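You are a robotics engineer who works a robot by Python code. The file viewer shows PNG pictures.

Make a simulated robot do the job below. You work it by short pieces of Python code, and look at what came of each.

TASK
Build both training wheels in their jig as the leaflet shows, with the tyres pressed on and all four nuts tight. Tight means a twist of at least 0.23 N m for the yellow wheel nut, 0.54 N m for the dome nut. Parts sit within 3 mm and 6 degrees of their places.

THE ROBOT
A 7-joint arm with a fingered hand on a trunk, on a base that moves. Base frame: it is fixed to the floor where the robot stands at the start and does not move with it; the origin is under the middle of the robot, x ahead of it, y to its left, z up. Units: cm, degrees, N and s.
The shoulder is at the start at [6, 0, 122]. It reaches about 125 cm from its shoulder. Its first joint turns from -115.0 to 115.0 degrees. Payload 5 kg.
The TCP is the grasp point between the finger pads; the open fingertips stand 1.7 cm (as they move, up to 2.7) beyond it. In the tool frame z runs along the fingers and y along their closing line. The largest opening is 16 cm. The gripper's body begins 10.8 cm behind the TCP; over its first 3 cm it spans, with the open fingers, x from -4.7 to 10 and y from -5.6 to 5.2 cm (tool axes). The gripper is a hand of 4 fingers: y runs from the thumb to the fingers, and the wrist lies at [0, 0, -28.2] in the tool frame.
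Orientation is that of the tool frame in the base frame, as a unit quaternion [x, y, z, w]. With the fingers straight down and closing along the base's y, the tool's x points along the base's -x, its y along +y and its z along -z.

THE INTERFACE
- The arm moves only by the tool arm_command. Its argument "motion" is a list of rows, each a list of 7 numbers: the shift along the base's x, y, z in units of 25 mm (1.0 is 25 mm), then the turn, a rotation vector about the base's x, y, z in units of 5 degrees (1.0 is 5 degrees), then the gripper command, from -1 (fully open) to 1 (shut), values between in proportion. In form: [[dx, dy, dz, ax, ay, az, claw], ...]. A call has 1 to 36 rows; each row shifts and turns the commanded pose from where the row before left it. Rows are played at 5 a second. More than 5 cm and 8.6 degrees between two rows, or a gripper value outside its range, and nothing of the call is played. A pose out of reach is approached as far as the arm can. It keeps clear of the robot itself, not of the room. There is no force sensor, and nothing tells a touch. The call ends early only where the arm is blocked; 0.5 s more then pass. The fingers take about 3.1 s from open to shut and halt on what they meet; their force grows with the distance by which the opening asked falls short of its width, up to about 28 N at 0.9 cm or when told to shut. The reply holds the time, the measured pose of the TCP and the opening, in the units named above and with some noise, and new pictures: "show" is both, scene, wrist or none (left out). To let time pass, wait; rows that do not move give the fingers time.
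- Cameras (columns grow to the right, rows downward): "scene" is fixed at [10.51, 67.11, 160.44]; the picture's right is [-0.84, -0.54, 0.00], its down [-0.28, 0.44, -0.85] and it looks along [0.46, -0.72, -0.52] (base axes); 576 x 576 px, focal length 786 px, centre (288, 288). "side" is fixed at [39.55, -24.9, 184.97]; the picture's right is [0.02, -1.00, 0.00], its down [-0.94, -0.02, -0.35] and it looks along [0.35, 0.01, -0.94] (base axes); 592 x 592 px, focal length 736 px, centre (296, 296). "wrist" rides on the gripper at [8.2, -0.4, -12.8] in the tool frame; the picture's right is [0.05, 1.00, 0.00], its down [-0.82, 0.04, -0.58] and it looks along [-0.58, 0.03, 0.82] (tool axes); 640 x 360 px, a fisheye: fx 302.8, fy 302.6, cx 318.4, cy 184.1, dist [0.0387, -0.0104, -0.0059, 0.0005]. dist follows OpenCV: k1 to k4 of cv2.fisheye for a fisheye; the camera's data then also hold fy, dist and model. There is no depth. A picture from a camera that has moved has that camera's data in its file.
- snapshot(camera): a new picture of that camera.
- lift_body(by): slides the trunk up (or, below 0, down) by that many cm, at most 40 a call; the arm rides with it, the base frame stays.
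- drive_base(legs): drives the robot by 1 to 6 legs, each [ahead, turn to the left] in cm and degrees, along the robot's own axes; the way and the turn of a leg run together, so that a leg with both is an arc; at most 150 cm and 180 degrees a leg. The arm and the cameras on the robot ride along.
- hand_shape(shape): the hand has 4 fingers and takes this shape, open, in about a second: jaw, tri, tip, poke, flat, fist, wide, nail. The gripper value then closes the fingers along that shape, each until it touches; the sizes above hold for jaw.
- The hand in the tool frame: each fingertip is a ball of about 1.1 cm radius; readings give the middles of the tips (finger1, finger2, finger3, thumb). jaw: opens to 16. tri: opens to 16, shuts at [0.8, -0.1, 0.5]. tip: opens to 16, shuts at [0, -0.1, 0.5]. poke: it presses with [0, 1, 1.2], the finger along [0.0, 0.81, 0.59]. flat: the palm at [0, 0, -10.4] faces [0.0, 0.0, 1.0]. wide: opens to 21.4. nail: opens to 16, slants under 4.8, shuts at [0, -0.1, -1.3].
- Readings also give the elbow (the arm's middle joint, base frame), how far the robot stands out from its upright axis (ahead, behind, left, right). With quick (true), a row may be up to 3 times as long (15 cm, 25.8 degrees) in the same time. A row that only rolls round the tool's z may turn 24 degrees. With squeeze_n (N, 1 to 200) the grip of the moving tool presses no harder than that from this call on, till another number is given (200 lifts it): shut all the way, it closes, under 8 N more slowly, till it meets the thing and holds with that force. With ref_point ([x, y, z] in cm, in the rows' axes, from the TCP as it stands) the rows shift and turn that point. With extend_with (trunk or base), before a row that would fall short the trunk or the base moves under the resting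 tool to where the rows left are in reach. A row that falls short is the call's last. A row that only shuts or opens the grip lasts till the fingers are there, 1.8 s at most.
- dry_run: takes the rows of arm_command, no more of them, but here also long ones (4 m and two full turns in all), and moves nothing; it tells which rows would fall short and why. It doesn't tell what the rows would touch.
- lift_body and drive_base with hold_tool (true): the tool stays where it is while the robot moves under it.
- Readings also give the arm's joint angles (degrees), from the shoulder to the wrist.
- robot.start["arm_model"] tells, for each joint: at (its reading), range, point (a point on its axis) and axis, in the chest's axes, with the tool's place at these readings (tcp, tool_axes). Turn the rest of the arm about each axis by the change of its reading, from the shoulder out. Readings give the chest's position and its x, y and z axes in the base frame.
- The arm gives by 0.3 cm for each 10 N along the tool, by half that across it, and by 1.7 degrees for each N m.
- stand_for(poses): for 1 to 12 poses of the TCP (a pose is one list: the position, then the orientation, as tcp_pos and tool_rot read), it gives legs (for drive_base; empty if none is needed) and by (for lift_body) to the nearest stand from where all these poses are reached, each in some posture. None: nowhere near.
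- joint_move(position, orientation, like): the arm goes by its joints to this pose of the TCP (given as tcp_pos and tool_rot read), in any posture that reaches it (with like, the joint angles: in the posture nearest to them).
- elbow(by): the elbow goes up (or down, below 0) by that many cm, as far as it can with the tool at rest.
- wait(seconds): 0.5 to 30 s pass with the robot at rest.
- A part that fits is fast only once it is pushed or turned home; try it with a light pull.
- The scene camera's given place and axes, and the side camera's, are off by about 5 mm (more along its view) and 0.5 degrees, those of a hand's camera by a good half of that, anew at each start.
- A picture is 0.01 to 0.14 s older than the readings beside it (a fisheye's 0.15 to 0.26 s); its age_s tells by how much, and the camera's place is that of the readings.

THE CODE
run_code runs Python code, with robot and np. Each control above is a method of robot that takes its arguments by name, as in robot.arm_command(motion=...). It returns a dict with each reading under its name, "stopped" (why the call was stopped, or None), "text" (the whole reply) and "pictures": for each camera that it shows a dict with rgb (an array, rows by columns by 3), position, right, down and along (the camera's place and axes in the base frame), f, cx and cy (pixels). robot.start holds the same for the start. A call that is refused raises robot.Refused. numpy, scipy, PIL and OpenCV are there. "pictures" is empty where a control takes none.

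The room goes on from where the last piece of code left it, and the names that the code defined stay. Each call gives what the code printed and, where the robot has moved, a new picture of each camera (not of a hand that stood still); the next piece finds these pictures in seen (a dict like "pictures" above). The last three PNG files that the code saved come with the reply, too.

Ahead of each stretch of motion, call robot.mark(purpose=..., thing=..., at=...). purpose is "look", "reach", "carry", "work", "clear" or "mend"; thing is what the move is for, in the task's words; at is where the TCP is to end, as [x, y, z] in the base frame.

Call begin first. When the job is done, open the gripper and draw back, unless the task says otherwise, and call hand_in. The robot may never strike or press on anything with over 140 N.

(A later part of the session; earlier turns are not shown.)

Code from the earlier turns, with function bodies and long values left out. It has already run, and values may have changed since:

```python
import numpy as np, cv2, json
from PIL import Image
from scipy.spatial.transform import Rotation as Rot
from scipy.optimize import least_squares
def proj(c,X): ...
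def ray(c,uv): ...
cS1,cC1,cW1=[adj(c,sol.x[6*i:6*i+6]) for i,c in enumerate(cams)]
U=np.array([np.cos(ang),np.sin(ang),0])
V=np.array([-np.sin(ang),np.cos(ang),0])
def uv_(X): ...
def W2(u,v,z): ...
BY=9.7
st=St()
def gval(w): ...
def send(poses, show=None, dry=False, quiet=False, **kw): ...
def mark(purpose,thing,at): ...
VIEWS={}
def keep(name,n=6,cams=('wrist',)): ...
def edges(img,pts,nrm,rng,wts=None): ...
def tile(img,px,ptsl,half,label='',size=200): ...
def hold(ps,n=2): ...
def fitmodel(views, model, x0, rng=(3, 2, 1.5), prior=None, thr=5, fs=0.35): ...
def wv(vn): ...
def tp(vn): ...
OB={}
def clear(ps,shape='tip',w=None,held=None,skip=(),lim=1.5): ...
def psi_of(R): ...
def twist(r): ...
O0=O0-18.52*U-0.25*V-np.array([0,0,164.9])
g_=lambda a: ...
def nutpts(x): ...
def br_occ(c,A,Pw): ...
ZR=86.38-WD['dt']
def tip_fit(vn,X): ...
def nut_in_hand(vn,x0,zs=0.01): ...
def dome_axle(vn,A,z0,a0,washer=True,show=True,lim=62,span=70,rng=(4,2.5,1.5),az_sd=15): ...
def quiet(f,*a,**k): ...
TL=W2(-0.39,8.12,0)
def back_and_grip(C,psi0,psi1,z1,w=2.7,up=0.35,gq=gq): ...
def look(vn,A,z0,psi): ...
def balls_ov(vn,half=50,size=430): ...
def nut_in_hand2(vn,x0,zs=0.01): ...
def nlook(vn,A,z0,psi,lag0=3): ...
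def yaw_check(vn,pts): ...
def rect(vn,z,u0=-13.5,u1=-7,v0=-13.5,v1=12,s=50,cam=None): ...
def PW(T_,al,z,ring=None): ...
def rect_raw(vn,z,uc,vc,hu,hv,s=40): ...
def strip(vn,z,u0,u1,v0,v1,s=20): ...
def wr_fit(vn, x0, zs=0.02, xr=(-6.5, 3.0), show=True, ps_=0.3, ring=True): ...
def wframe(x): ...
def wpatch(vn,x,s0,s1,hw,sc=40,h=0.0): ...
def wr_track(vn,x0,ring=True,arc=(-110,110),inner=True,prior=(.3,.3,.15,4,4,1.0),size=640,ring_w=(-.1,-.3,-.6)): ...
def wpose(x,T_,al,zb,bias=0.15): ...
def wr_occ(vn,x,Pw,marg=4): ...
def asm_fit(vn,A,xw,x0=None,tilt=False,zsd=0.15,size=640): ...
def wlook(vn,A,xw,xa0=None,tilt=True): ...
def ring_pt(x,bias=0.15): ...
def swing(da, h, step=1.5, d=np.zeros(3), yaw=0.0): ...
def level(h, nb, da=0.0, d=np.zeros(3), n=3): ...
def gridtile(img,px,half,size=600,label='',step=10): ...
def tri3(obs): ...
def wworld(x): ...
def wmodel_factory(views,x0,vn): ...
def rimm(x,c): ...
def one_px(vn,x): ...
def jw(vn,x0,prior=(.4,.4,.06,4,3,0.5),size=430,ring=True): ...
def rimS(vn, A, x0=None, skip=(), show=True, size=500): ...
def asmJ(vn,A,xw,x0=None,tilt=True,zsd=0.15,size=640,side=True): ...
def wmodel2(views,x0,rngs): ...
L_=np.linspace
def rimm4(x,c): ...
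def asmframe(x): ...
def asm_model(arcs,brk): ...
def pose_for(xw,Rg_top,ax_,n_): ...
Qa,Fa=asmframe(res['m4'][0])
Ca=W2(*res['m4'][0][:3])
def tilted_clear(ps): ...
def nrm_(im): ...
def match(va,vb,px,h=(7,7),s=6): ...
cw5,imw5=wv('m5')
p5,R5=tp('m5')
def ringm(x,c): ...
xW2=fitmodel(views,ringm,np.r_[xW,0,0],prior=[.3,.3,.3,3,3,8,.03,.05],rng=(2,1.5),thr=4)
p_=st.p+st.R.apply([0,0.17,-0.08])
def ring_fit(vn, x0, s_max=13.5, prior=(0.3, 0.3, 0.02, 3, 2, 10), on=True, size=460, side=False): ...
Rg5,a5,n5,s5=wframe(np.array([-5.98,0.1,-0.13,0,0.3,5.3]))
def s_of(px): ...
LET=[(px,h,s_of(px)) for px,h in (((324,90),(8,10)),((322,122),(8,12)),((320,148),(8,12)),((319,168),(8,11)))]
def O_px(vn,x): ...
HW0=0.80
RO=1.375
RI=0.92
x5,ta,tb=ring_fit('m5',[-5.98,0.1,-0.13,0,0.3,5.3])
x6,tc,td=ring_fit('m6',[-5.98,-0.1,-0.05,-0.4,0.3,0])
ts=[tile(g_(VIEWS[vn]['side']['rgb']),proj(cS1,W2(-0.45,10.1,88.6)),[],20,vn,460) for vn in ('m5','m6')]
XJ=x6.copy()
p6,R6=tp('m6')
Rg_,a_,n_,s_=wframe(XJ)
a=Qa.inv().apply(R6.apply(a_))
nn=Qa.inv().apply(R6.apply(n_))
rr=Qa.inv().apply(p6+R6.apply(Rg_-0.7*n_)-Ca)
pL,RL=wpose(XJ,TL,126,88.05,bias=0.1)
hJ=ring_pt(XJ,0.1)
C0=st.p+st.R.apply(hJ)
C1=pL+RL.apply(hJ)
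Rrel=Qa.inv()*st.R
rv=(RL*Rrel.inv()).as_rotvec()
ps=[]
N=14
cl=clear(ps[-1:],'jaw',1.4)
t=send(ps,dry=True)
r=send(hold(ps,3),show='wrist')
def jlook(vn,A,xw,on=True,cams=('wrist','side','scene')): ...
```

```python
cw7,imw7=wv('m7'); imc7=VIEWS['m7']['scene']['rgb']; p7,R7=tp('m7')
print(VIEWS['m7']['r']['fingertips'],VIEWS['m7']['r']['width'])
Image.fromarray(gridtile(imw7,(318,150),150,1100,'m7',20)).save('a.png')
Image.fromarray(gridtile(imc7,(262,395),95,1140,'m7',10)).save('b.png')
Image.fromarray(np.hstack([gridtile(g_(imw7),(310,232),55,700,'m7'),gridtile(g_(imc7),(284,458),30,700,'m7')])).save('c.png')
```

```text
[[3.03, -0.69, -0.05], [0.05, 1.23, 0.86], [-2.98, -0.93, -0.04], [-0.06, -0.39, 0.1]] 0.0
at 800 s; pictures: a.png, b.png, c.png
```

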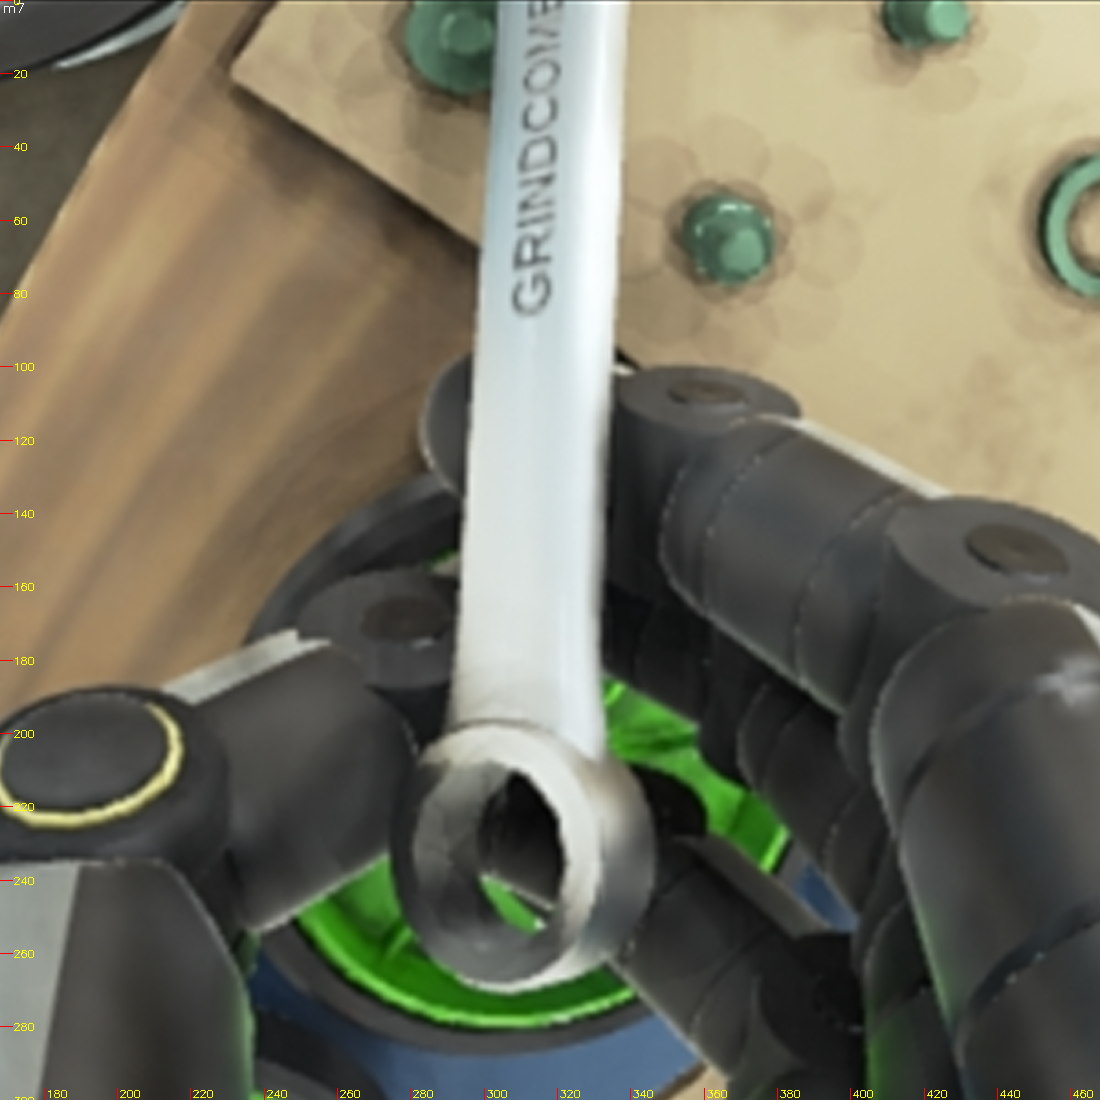

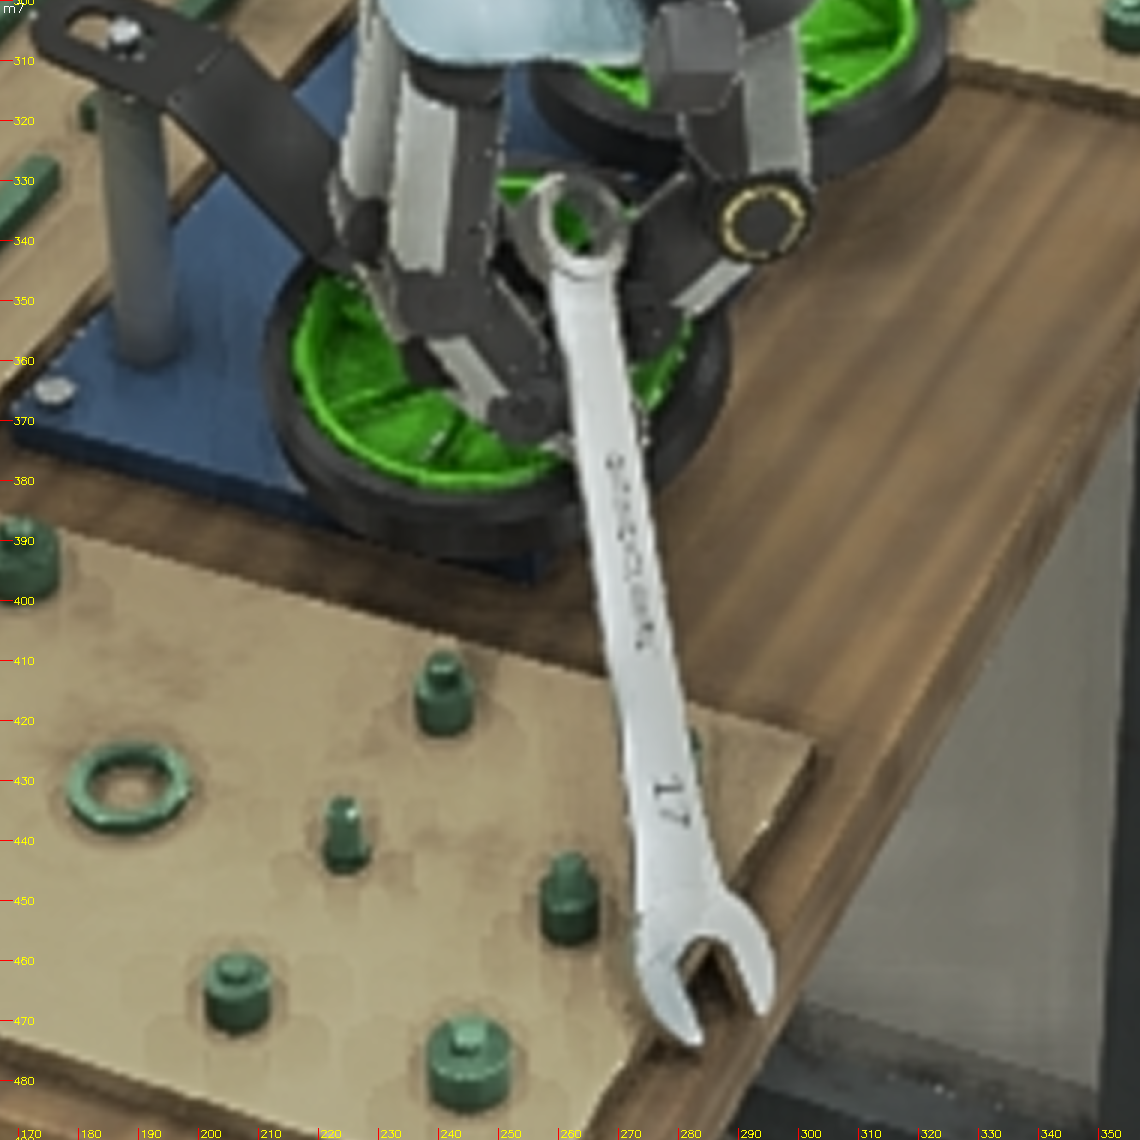

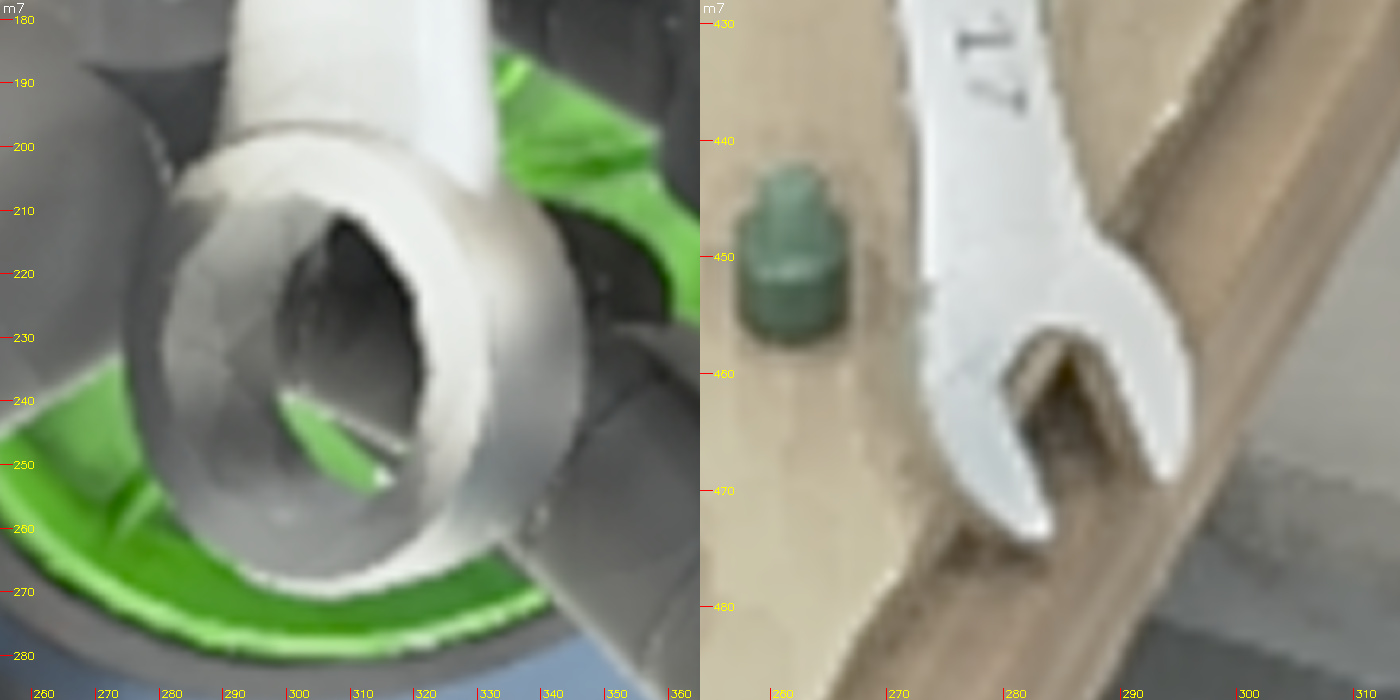

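```python
X,rs=tri3([(cw7,(303.0,233.5)),(cC1,(263.3,336.0))]); print('ring top',uv_(X),'tool',R7.inv().apply(X-p7),rs)
X2,rs=tri3([(cw7,(317.8,28.5)),(cC1,(272.3,394.0))]); print('O',uv_(X2),'tool',R7.inv().apply(X2-p7),rs,np.linalg.norm(X2-X))
d=ray(cC1,np.array([278.7,432.3])); ts_=np.linspace(80,140,6001); Y=cC1['pos']+np.outer(ts_,d); e=np.abs(np.linalg.norm(Y-X,axis=1)-14.08); 
for i in np.where((e[1:-1]<e[:-2])&(e[1:-1]<e[2:]))[0]: print('1 candidates',uv_(Y[i+1]))
views=[(cw7,imw7),(cC1,imc7)]
def m7m(x,c):
    Rg,ax,n,sd=wworld(x); o=[]
    for sg in (1,-1):
        ss=L_(2.4,10,24) if c is cw7 else L_(6,14.6,24)
        Pc=Rg-0.5*n+np.outer(ss,ax); o.append((Pc+np.outer(sg*(0.82+0.0085*(ss-2.6)),sd),np.tile(ax,(len(ss),1)),Pc,(-.1,-.3,-.6)))
    if c is cw7:
        e=lambda th,r,h:Rg-h*n+r*(np.outer(np.cos(th),ax)+np.outer(np.sin(th),sd))
        for th,r,h,w in ((np.linspace(-200,-160,8),RO,0,(-.1,-.3,-.6)),(np.linspace(-35,15,8),RO,0,(-.3,-.3,-.3)),(np.linspace(-130,-10,16),RI,0,(.3,.4,.3))):
            th=np.radians(th); o.append((e(th,r,h),(e(th+1e-3,1,h)-e(th,1,h))*1e3,np.tile(Rg-h*n,(len(th),1)),w))
    return o
dd=X2-X; x0=list(uv_(X))+[np.degrees(np.arctan2(dd@V,dd@U)),np.degrees(np.arcsin(-dd[2]/np.linalg.norm(dd)))-1.5,-33]; print(x0)
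xW=fitmodel(views,m7m,x0,prior=[.3,.3,.3,3,3,6],rng=(4,2,1.5),thr=4)
Rg,ax,n,sd=wworld(xW); print('tool: ring top',R7.inv().apply(Rg-p7),'ax',R7.inv().apply(ax),'n',R7.inv().apply(n))
for s in (4.5,9.8,18.4,20.1): print(s,uv_(Rg-0.5*n+s*ax),R7.inv().apply(Rg-0.5*n+s*ax-p7))
t=[tile(im,px,[proj(c,m_[0]) for m_ in m7m(xW,c)]+[proj(c,Rg-0.3*n+np.outer([9,14.08,18.4],ax))],h,'',750) for (c,im),px,h in zip(views,((318,140),(270,405)),(140,85))]
Image.fromarray(np.hstack(t)).save('a.png')
print({k:OB[k] for k in ('trayL','table','jig','pegAL','pegApinL','pegBL','pegBpinL','pegCL','dpegL')})
```

```text
ring top [-4.51 12.28 92.73] tool [-0.24 -0.53 -4.08] [[0.8, 0.8], [0.2, 0.2]]
O [-8.43 18.63 87.67] tool [ 7.07 -0.53  1.2 ] [[-4.6, -1.6], [-1.5, -0.2]] 9.011455160090547
1 candidates [-10.28  20.13  82.14]
[np.float64(-4.514405795268388), np.float64(12.280728419603907), np.float64(92.73038863304805), np.float64(121.65551240581942), np.float64(32.682374152637074), -33]
fit n 94 mad 0.31 inl 0.71 x [-5.081, 12.766, 93.507, 121.043, 31.97, -38.738] sd [0.023, 0.023, 0.031, 0.119, 0.425, 0.51]
tool: ring top [ 0.5  -0.63 -4.85] ax [0.83 0.01 0.55] n [ 0.48 -0.53 -0.7 ]
4.5 [-6.68 16.02 90.79] [ 4.01 -0.31 -2.  ]
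9.8 [-8.99 19.87 87.99] [ 8.42 -0.25  0.94]
18.4 [-12.76  26.12  83.43] [15.57 -0.14  5.71]
20.1 [-13.5   27.36  82.53] [16.99 -0.12  6.65]
{'trayL': ('b', array([-12.5 ,  15.68,   0.  ]), array([27.5 , 32.67, 80.98])), 'table': ('b', array([-14.1, -33.9,  70. ]), array([49.  , 34.1 , 80.23])), 'jig': ('b', array([ -3.5, -12.4,  70. ]), array([13.5 , 12.65, 81.4 ])), 'pegAL': ('c', array([-9.5 , 18.62, 82.3 ]), 1.05, 0.0), 'pegApinL': ('c', array([-9.5 , 18.62, 82.7 ]), 0.4, 0.0), 'pegBL': ('c', array([-9.5 , 24.23, 82.3 ]), 0.75, 0.0), 'pegBpinL': ('c', array([-9.5 , 24.23, 83.15]), 0.42, 0.0), 'pegCL': ('c', array([-9.5 , 29.77, 82.3 ]), 1.05, 0.0), 'dpegL': ('c', array([-3.45, 18.69, 83.1 ]), 0.75, np.float64(0.0))}
at 800 s; pictures: a.png
```

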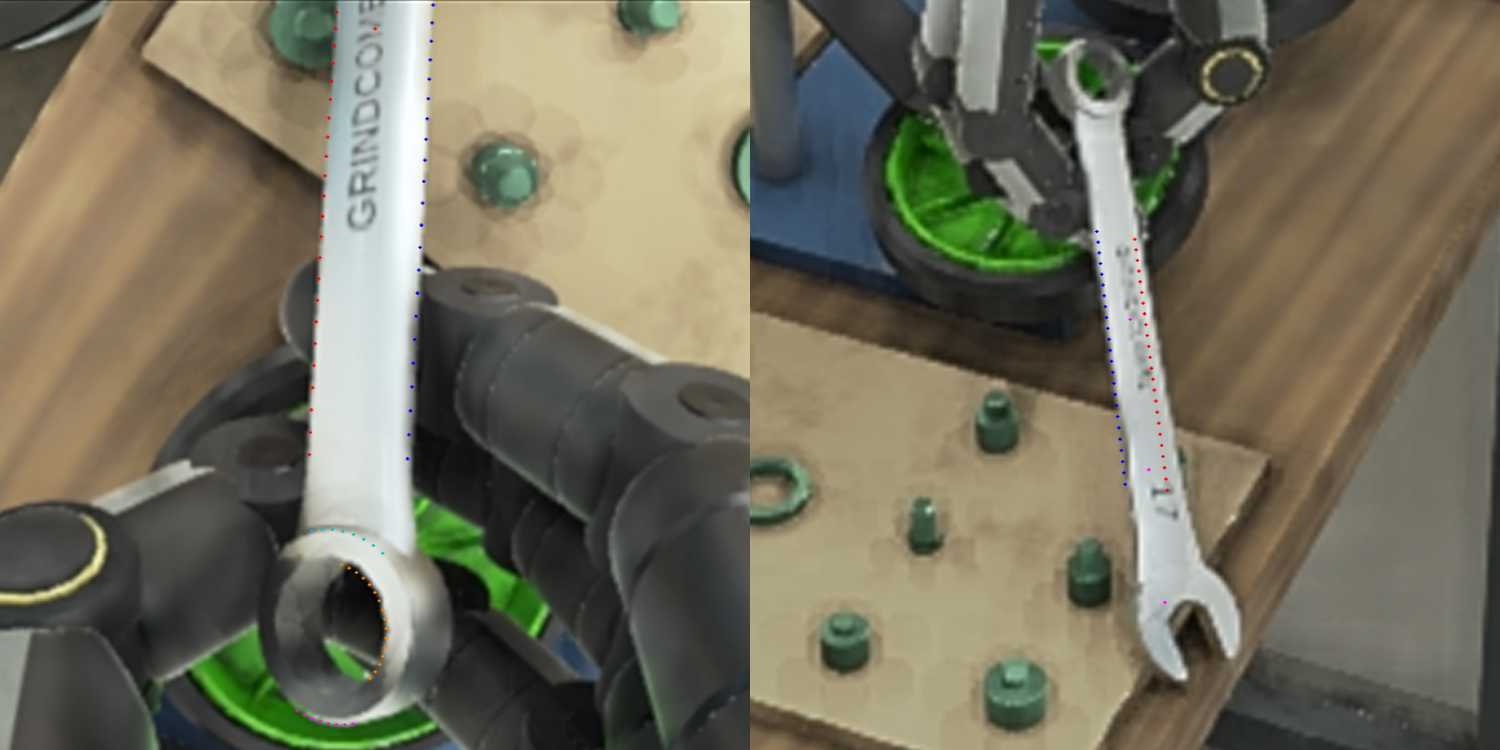

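```python
# jaw tips in the wrench frame from the earlier, well-measured pose (scene and side pictures m5)
Rg0,ax0,n0,sd0=wworld(xW2)
def on_plane(c,px,P0,n): d=ray(c,np.array(px,float)); return c['pos']+d*((P0-c['pos'])@n/(d@n))
loc=lambda X:np.round([(X-Rg0)@ax0,(X-Rg0)@sd0,(X-Rg0)@n0],2)
tips=[loc(on_plane(cC1,px,Rg0-0.25*n0,n0)) for px in ((237.3,462.8),(250.8,458.3),(242.8,446.5),(243.0,423.6))]; print(tips)
PTS=[(cw7,(303.3,233.5),(0,0,0),1),(cw7,(317.8,28.5),(8.94,0,-0.3),1),(cw7,(313.3,80.5),(6.12,0,-0.3),0.5),(cw7,(304,198),(1.375,0,0),0.7),(cw7,(304,270.3),(-1.375,0,0),0.7),
     (cC1,(263.8,336.0),(0,0,0),1),(cC1,(272.3,394.0),(8.94,0,-0.3),0.5),(cC1,(278.7,432.0),(14.08,0,-0.3),1),(cC1,(283.0,474.0),tips[0],0.7),(cC1,(294.3,469.0),tips[1],0.7),(cC1,(285,456.3),tips[2],0.7)]
def f(x):
    Rg,ax,n,sd=wworld(x); r=[(proj(c,Rg+l[0]*ax+l[1]*sd+l[2]*n)-px)*w for c,px,l,w in PTS]; return np.r_[np.concatenate(r),(x[5]+36)/4]
s=least_squares(f,[-4.7,12.5,93.2,122,38,-36],loss='soft_l1'); xW=s.x; print(np.round(xW,2),np.round(s.fun,1))
Rg,ax,n,sd=wworld(xW); print('tool: ring top',R7.inv().apply(Rg-p7),'ax',R7.inv().apply(ax),'n',R7.inv().apply(n))
for l in ((2,0,-.5),(4.5,0,-.5),(9.8,0,-.5),(18.4,0,-.5),tips[0]-[0,0,.5],tips[1]-[0,0,.5],(18.4,2,-.8),(18.4,-2,-.8)): X=Rg+l[0]*ax+l[1]*sd+l[2]*n; print(l,uv_(X),R7.inv().apply(X-p7))
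t=[tile(im,px,[proj(c,m_[0]) for m_ in m7m(xW,c)]+[proj(c,Rg-0.3*n+np.outer([9,14.08,18.4],ax))],h,'',750) for (c,im),px,h in zip(views,((318,140),(270,405)),(140,85))]
Image.fromarray(np.hstack(t)).save('a.png')
```

```text
[array([19.95, -0.45, -0.25]), array([19.38,  1.47, -0.25]), array([17.47,  0.24, -0.25]), array([13.8 ,  0.11, -0.25])]
[ -4.9   12.76  93.33 124.01  39.4  -36.46] [ 0.8 -0.2 -9.1 -0.5 -2.5  1.5  0.  -0.6  0.2 -0.8  0.7 -0.8 -0.2  0.2 -1.5 -2.6 -1.2 -2.3 -2.7 -2.1 -2.  -2.4 -0.1]
tool: ring top [ 0.39 -0.51 -4.66] ax [ 0.76 -0.04  0.65] n [ 0.54 -0.52 -0.66]
(2, 0, -0.5) [-5.38 14.   91.75] [ 1.63 -0.33 -3.02]
(4.5, 0, -0.5) [-6.46 15.6  90.16] [ 3.52 -0.44 -1.39]
(9.8, 0, -0.5) [-8.75 18.99 86.8 ] [ 7.53 -0.67  2.07]
(18.4, 0, -0.5) [-12.47  24.5   81.34] [14.03 -1.04  7.69]
[19.95 -0.45 -0.75] [-12.74  25.82  80.41] [15.23 -0.59  8.7 ]
[19.38  1.47 -0.75] [-13.37  23.99  79.89] [14.1  -2.2   9.04]
(18.4, 2, -0.8) [-13.14  22.95  80.23] [13.13 -2.58  8.63]
(18.4, -2, -0.8) [-11.32  26.    82.07] [14.61  0.83  7.15]
at 800 s; pictures: a.png
```

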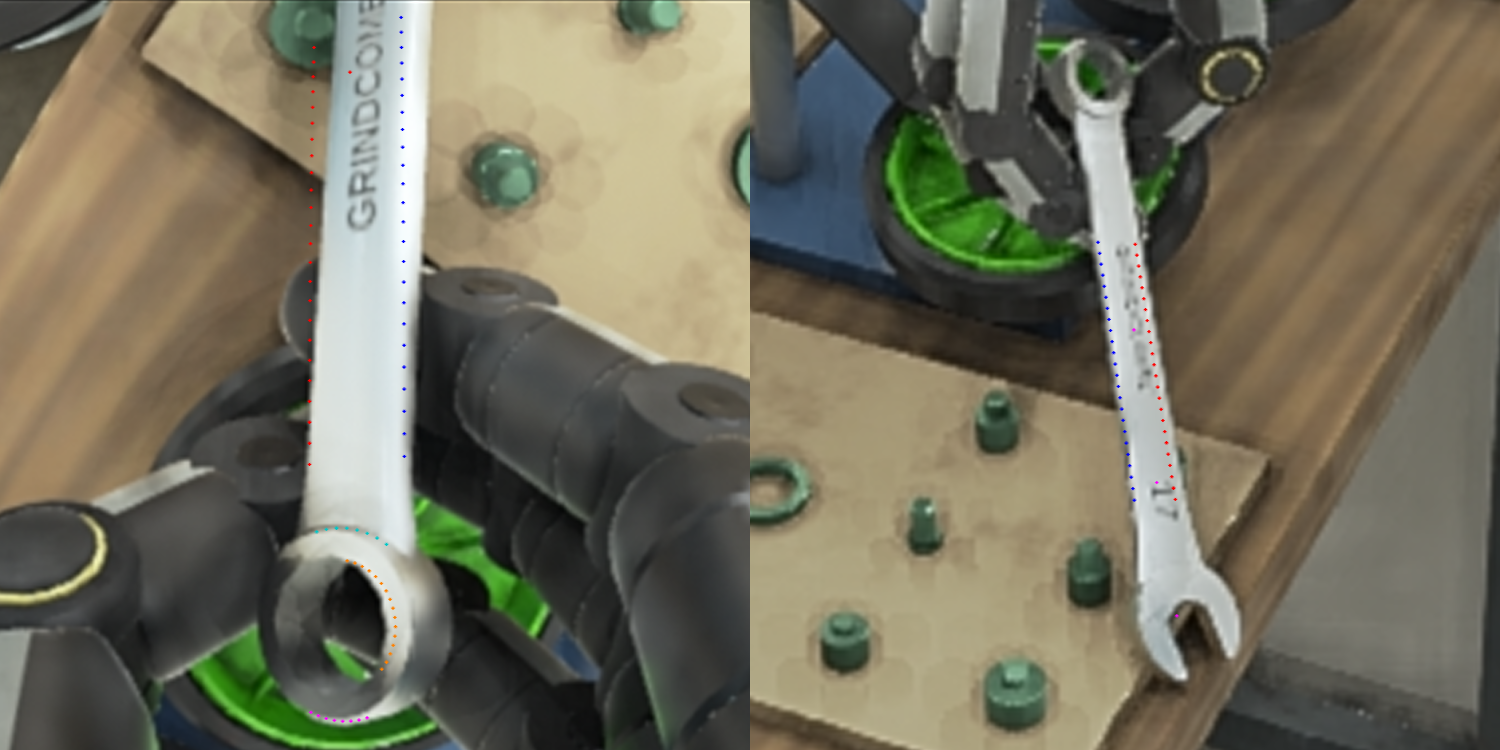

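```python
keep('m8',8,cams=('wrist','scene','side'))
cw8,imw8=wv('m8'); imc8=VIEWS['m8']['scene']['rgb']
r=robot.snapshot(camera='wrist'); print({k:v for k,v in r.items() if k not in('pictures','text')}); print({k:v for k,v in r['pictures']['wrist'].items() if k!='rgb'})
Image.fromarray(np.hstack([gridtile(imw8,(318,140),140,750,'m8',20),gridtile(imc8,(270,405),85,750,'m8',10)])).save('a.png')
print(np.abs(imw8.astype(float)-imw7).mean(),np.abs(imc8.astype(float)-imc7).mean())
print(uv_(tp('m8')[0]),uv_(p7),uv_(st.p))
```

```text
{'stopped': None, 'taken': ''}
{'position': array([ 58.57,  -7.68, 101.64]), 'right': array([0.67, 0.74, 0.1 ]), 'down': array([ 0.58, -0.59,  0.56]), 'along': array([ 0.47, -0.31, -0.83]), 'f': 302.8, 'cx': 318.4, 'cy': 184.1, 'fy': 302.6, 'dist': array([ 0.04, -0.01, -0.01,  0.  ]), 'model': 'fisheye', 'age_s': 0.19}
1.7498741319444444 0.3038596322016461
[-3.97 13.09 88.73] [-3.97 13.09 88.73] [-3.88 13.15 88.71]
at 800 s; pictures: a.png
```

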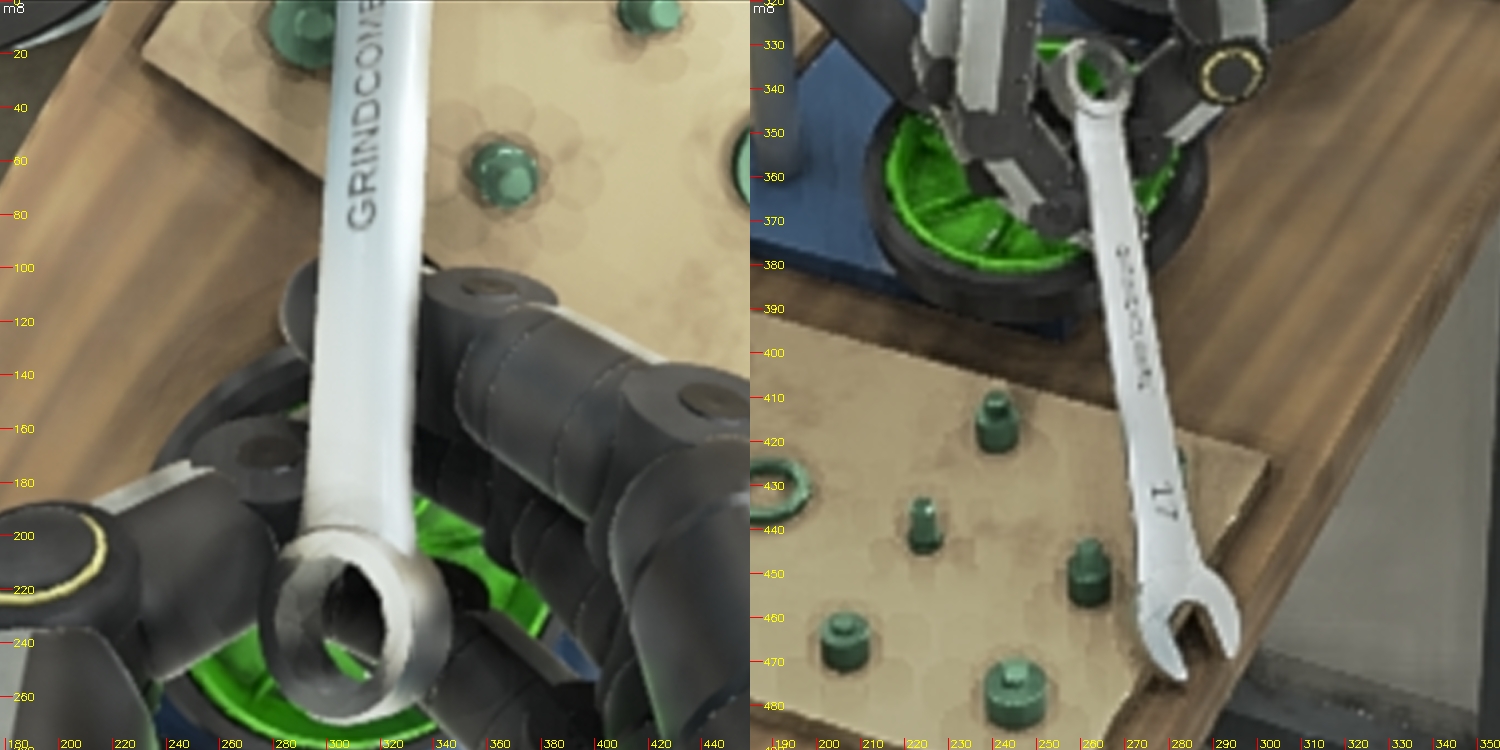

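```python
r=robot.wait(seconds=0.5); st.last=r; print(r['t'],r['fingertips'],r['width'])
keep('m9',8,cams=('wrist','scene','side'))
cw9,imw9=wv('m9'); imc9=VIEWS['m9']['scene']['rgb']
Image.fromarray(np.hstack([gridtile(imw9,(318,140),140,750,'m9',20),gridtile(imc9,(270,405),85,750,'m9',10)])).save('a.png')
print(np.abs(imw9.astype(float)-imw8).mean(),np.abs(imc9.astype(float)-imc8).mean())
```

```text
800.4 [[3.01, 0.13, 0.5], [-0.01, 1.03, 0.78], [-3.03, 0.18, 0.45], [-0.06, -0.81, 0.24]] 0.0
9.8031640625 1.5494510352366255
at 802 s; pictures: scene, wrist, side, a.png
```

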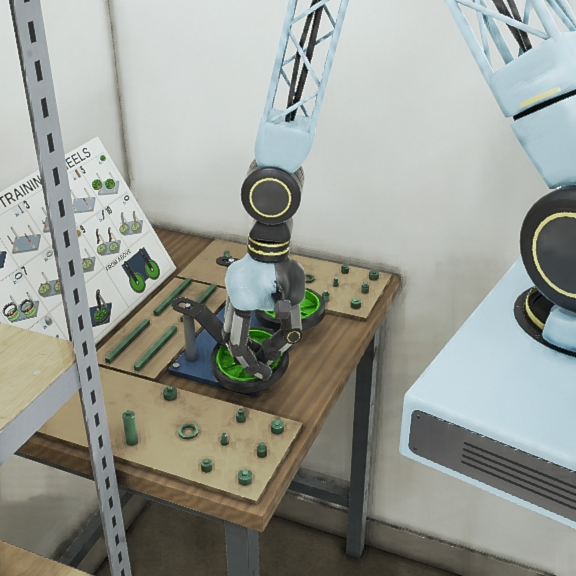

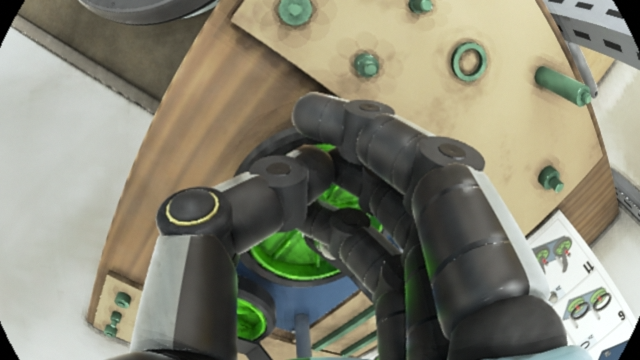

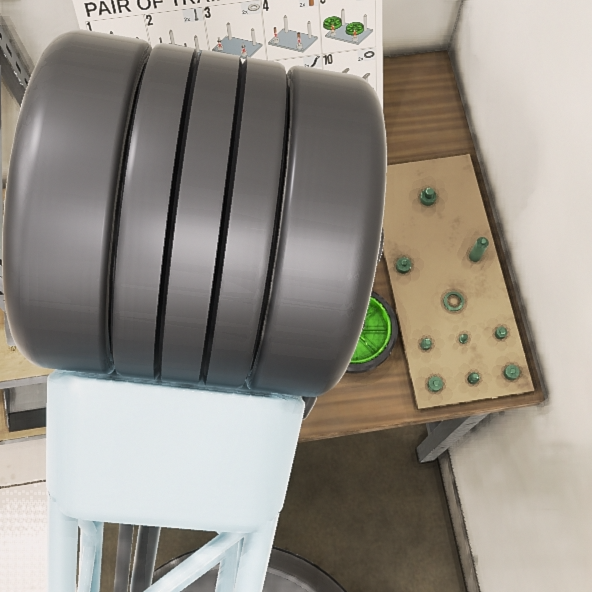

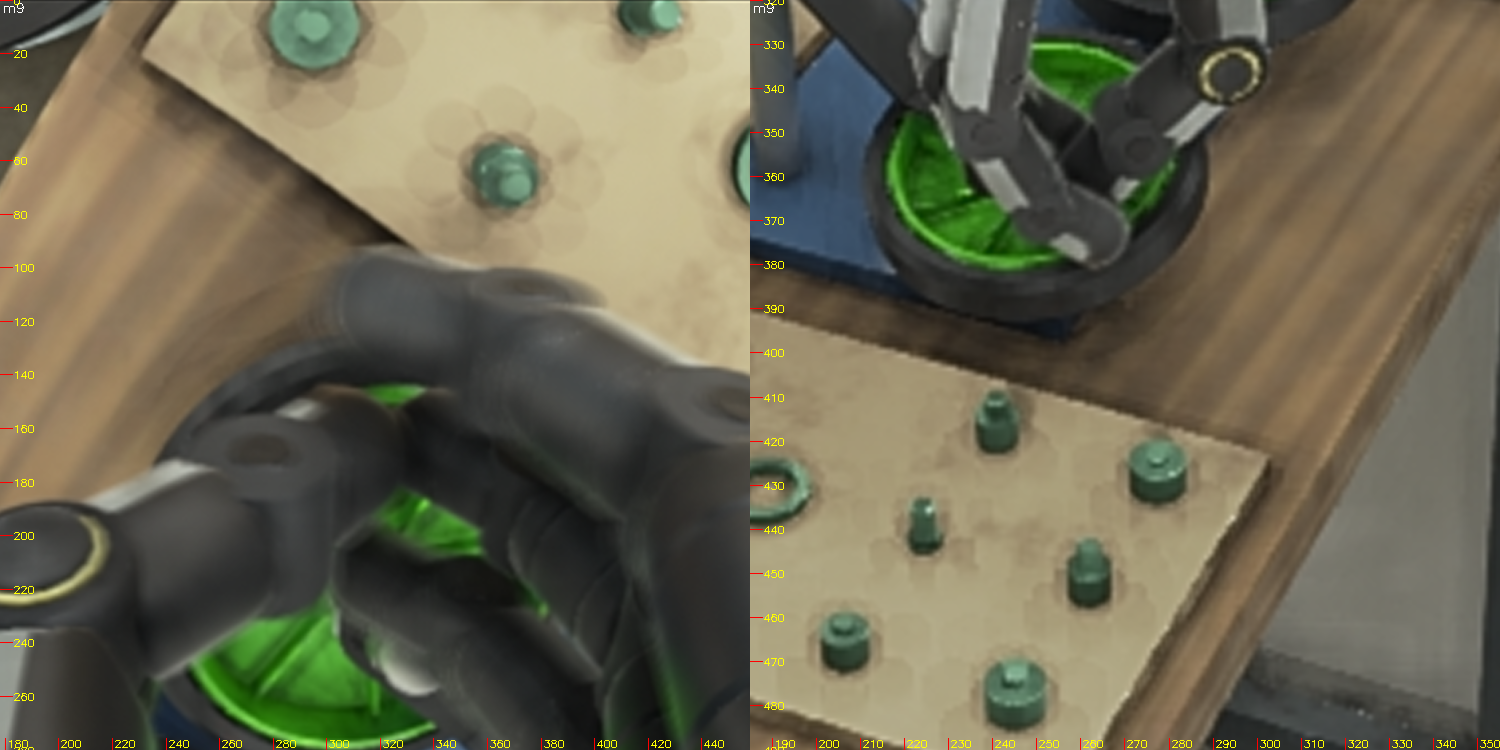

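```python
keep('n0',8,cams=('wrist','scene','side'))
Image.fromarray(cv2.resize(g_(VIEWS['n0']['wrist']['rgb']),None,fx=2,fy=2,interpolation=cv2.INTER_CUBIC)).save('a.png')
Image.fromarray(cv2.resize(g_(VIEWS['n0']['scene']['rgb']),None,fx=2,fy=2,interpolation=cv2.INTER_CUBIC)).save('b.png')
Image.fromarray(cv2.resize(g_(VIEWS['m1']['side']['rgb']),None,fx=2,fy=2,interpolation=cv2.INTER_CUBIC)).save('c.png')
print(O0,U,V,BY); print(st.last['text'])
print('corner',W2(-14.1,34.1,0),'robot in bench',uv_(np.array([15.02,-12.83,0])))
for P_ in ((-14,34,0),(-25,40,0),(-35,55,0),(-20,30,0),(-40,20,0)): print(P_,proj(cS1,W2(*P_)),proj(cC1,W2(*P_)))
print(robot.start.keys()); print(robot.start['text'][:1500])
```

```text
[ 71.41 -24.32   0.  ] [0.99 0.17 0.  ] [-0.17  0.99  0.  ] 9.7
t: 800.4
tcp_pos: [65.43, -12.24, 88.75]
tool_rot: [0.381, 0.923, 0.049, 0.005]
width: 0.0
shape: jaw
fingertips: [[3.01, 0.13, 0.5], [-0.01, 1.03, 0.78], [-3.03, 0.18, 0.45], [-0.06, -0.81, 0.24]]
joint angles: [16.4, 34.5, 17.0, 136.9, -31.2, 8.5, -17.7]
elbow: [51.49, -21.1, 160.63]
trunk travel left (down, up): [-57.5, 41.5]
robot x, y, heading: [15.01, -12.83, -1.1]
stands out: [57.3, 31.0, 35.0, 35.0]
chest position: [14.76, -13.02, 121.93]
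chest axes: [[0.9999, -0.0162, -0.0001], [0.0162, 0.9999, -0.0001], [0.0001, 0.0001, 1.0]]
corner [51.77  6.92  0.  ] robot in bench [-53.65  20.82   0.  ]
(-14, 34, 0) [166.82 516.81] [270.11 818.23]
(-25, 40, 0) [145.68 569.08] [313.79 879.27]
(-35, 55, 0) [ 83.89 625.79] [ 339.22 1010.89]
(-20, 30, 0) [185.91 540.06] [307.96 810.1 ]
(-40, 20, 0) [238.19 623.73] [425.58 801.17]
dict_keys(['stopped', 'text', 't', 'tcp_pos', 'tool_rot', 'width', 'shape', 'fingertips', 'joint angles', 'elbow', 'trunk travel left (down, up)', 'robot x, y, heading', 'stands out', 'chest position', 'chest axes', 'pictures', 'arm_model'])
t: 0.0
tcp_pos: [45.07, -45.27, 107.84]
tool_rot: [-0.001, 1.0, 0.0, 0.001]
width: 16.0
shape: jaw
fingertips: [[2.96, 8.96, 0.68], [-0.01, 8.97, 0.69], [-2.98, 8.99, 0.71], [-0.02, -9.25, 0.35]]
joint angles: [72.9, 26.8, 29.3, 111.3, -17.7, 46.3, -123.9]
elbow: [15.33, -24.14, 164.82]
trunk travel left (down, up): [-57.5, 41.5]
robot x, y, heading: [-0.1, -0.67, 0.1]
stands out: [51.8, 31.0, 35.0, 56.2]
chest position: [-0.1, -0.07, 122.05]
chest axes: [[1.0, 0.0, 0.0], [0.0, 1.0, 0.0001], [0.0, -0.0001, 1.0]]
at 806 s; pictures: a.png, b.png, c.png
```

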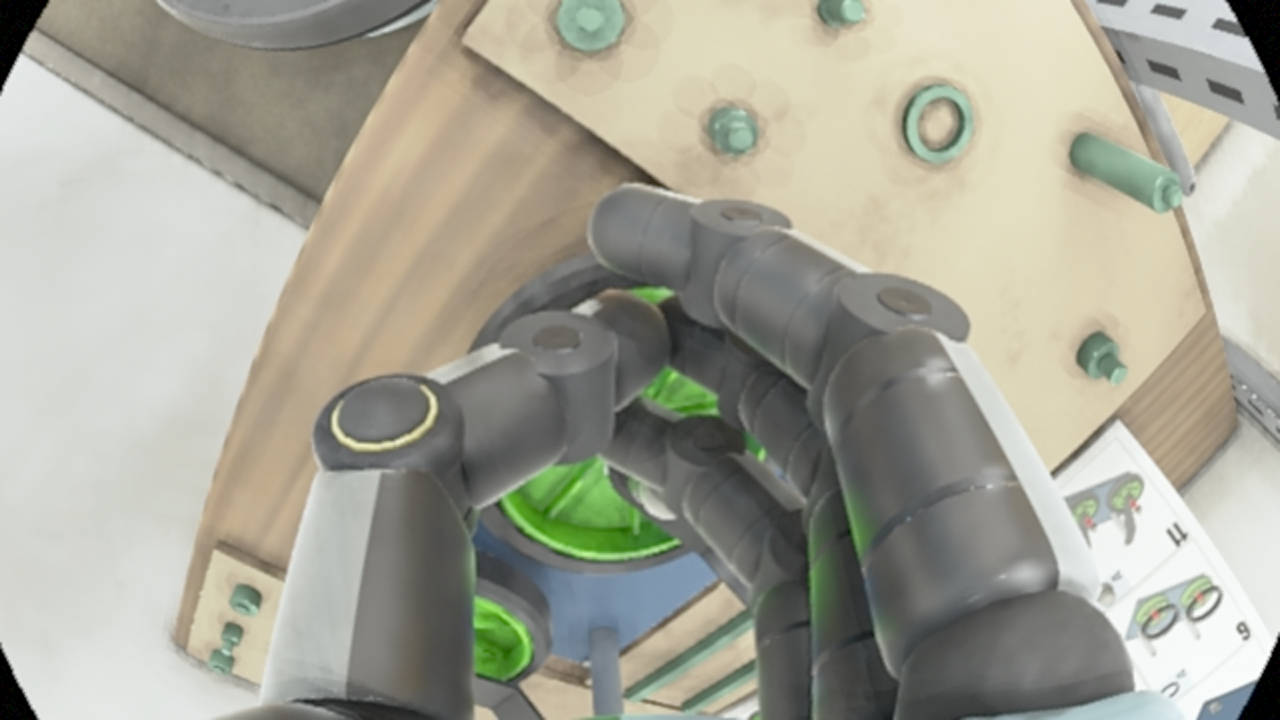

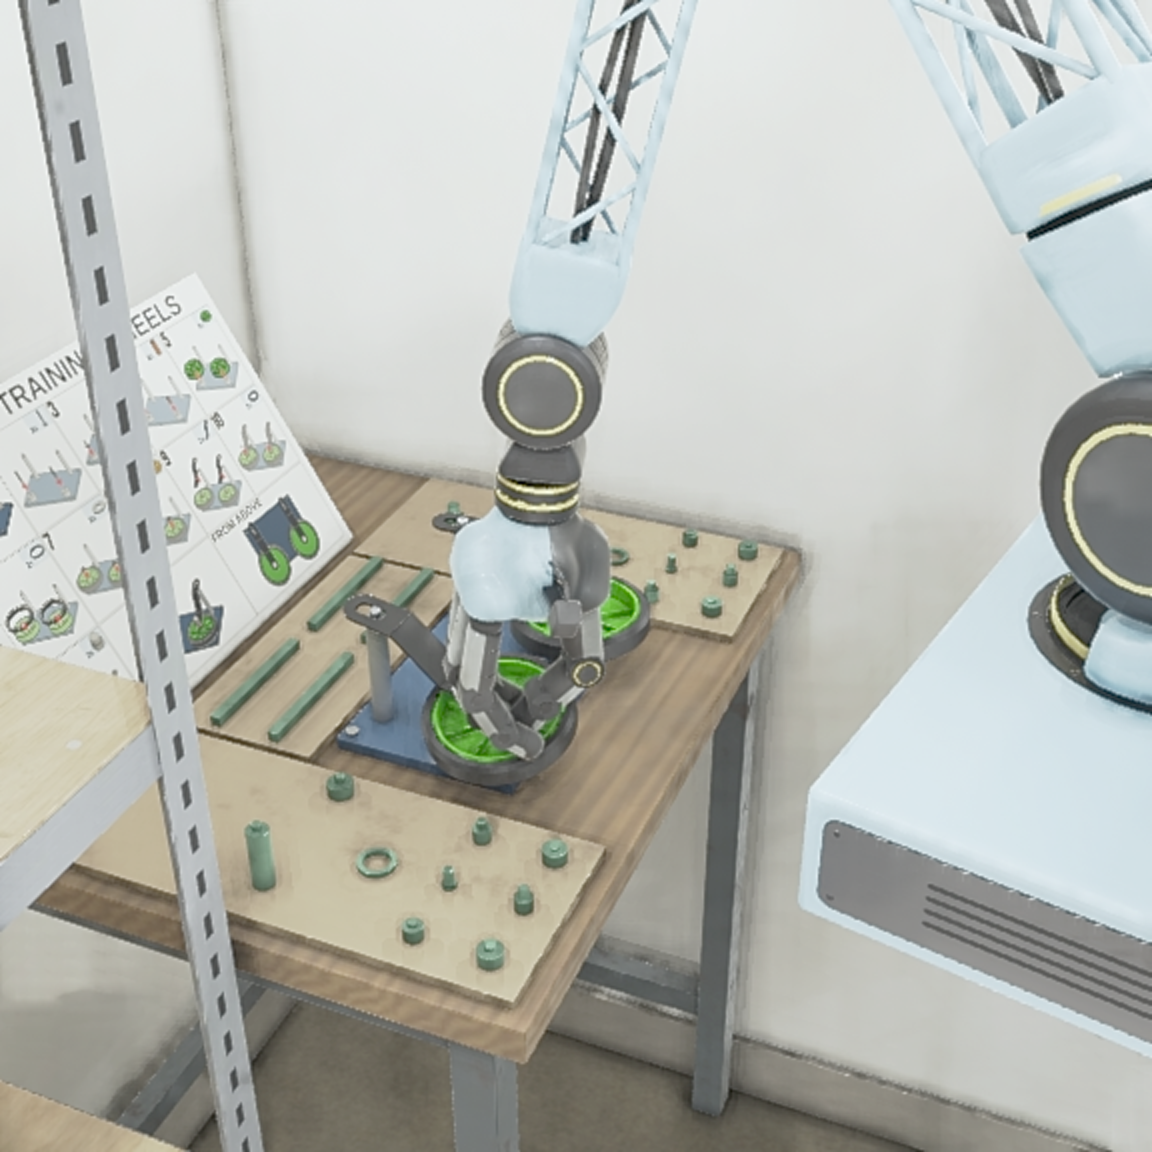

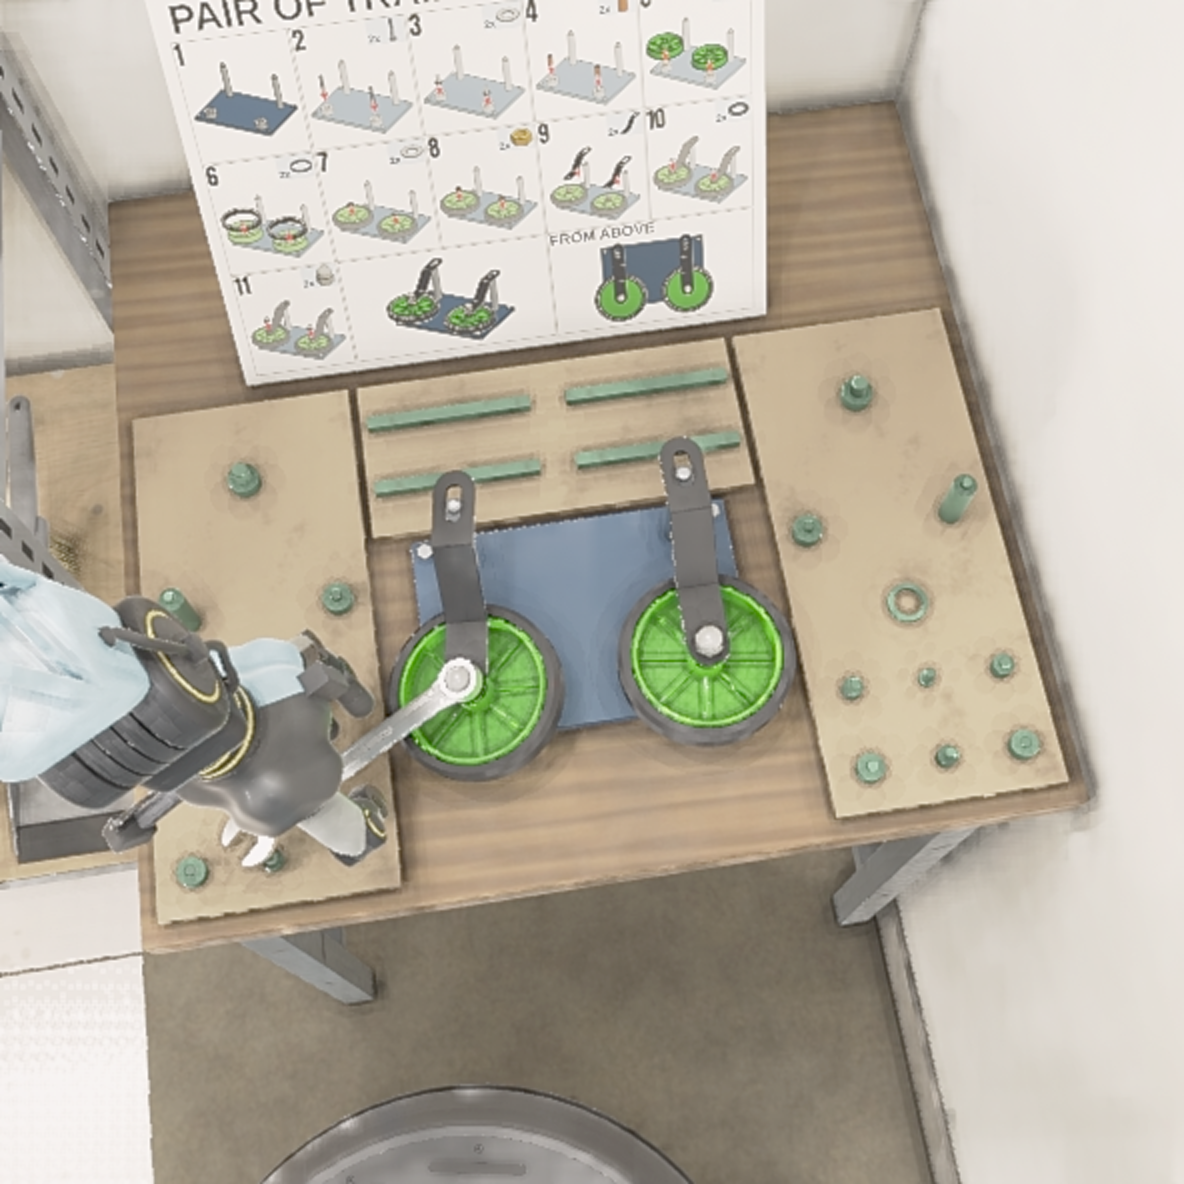

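```python
p_=st.p+[0,0,2.5]
mark('clear','hand off the left wheel',p_)
ps=[(st.p+[0,0,dz],st.R,gval(w)) for dz,w in ((0.4,1),(1.0,2),(1.6,3),(2.1,4),(2.4,5),(2.5,6),(2.5,7))]
r=send(hold(ps,3),show='wrist'); keep('n1',10,cams=('wrist','scene'))
x,B,t=dome_axle('n1',TL,87.89,-125,az_sd=40)
c,im=wv('n1'); Image.fromarray(np.hstack([cv2.resize(t,(700,700)),tile(g_(im),proj(c,B+[0,0,0.8]),[],30,'n1',700)])).save('a.png')
```

```text
t 809.2 stop None bench [-3.94 13.13 91.23] err [-0.06 -0.03  0.02] rerr [-0.29 -0.01  0.14] w 6.88 q [20.0, 31.7, 21.2, 137.1, -29.5, 11.9, -19.1] elbow [-21.73   5.89 162.06]
fit n 26 mad 0.41 inl 0.73 x [0.158, 0.118, 0.419, -0.0, 0.0] sd [0.04, 0.032, 0.051, 0.0, 0.0]
fit n 22 mad 0.26 inl 0.82 x [-0.259, -0.007, 88.121, -130.367] sd [0.028, 0.023, 0.034, 5.49]
n1 nut bottom 88.12 corner -130.4 axle [-0.49  8.23] in tool [-6.06 -0.28  2.53]
at 809 s; pictures: scene, wrist, side, a.png
```

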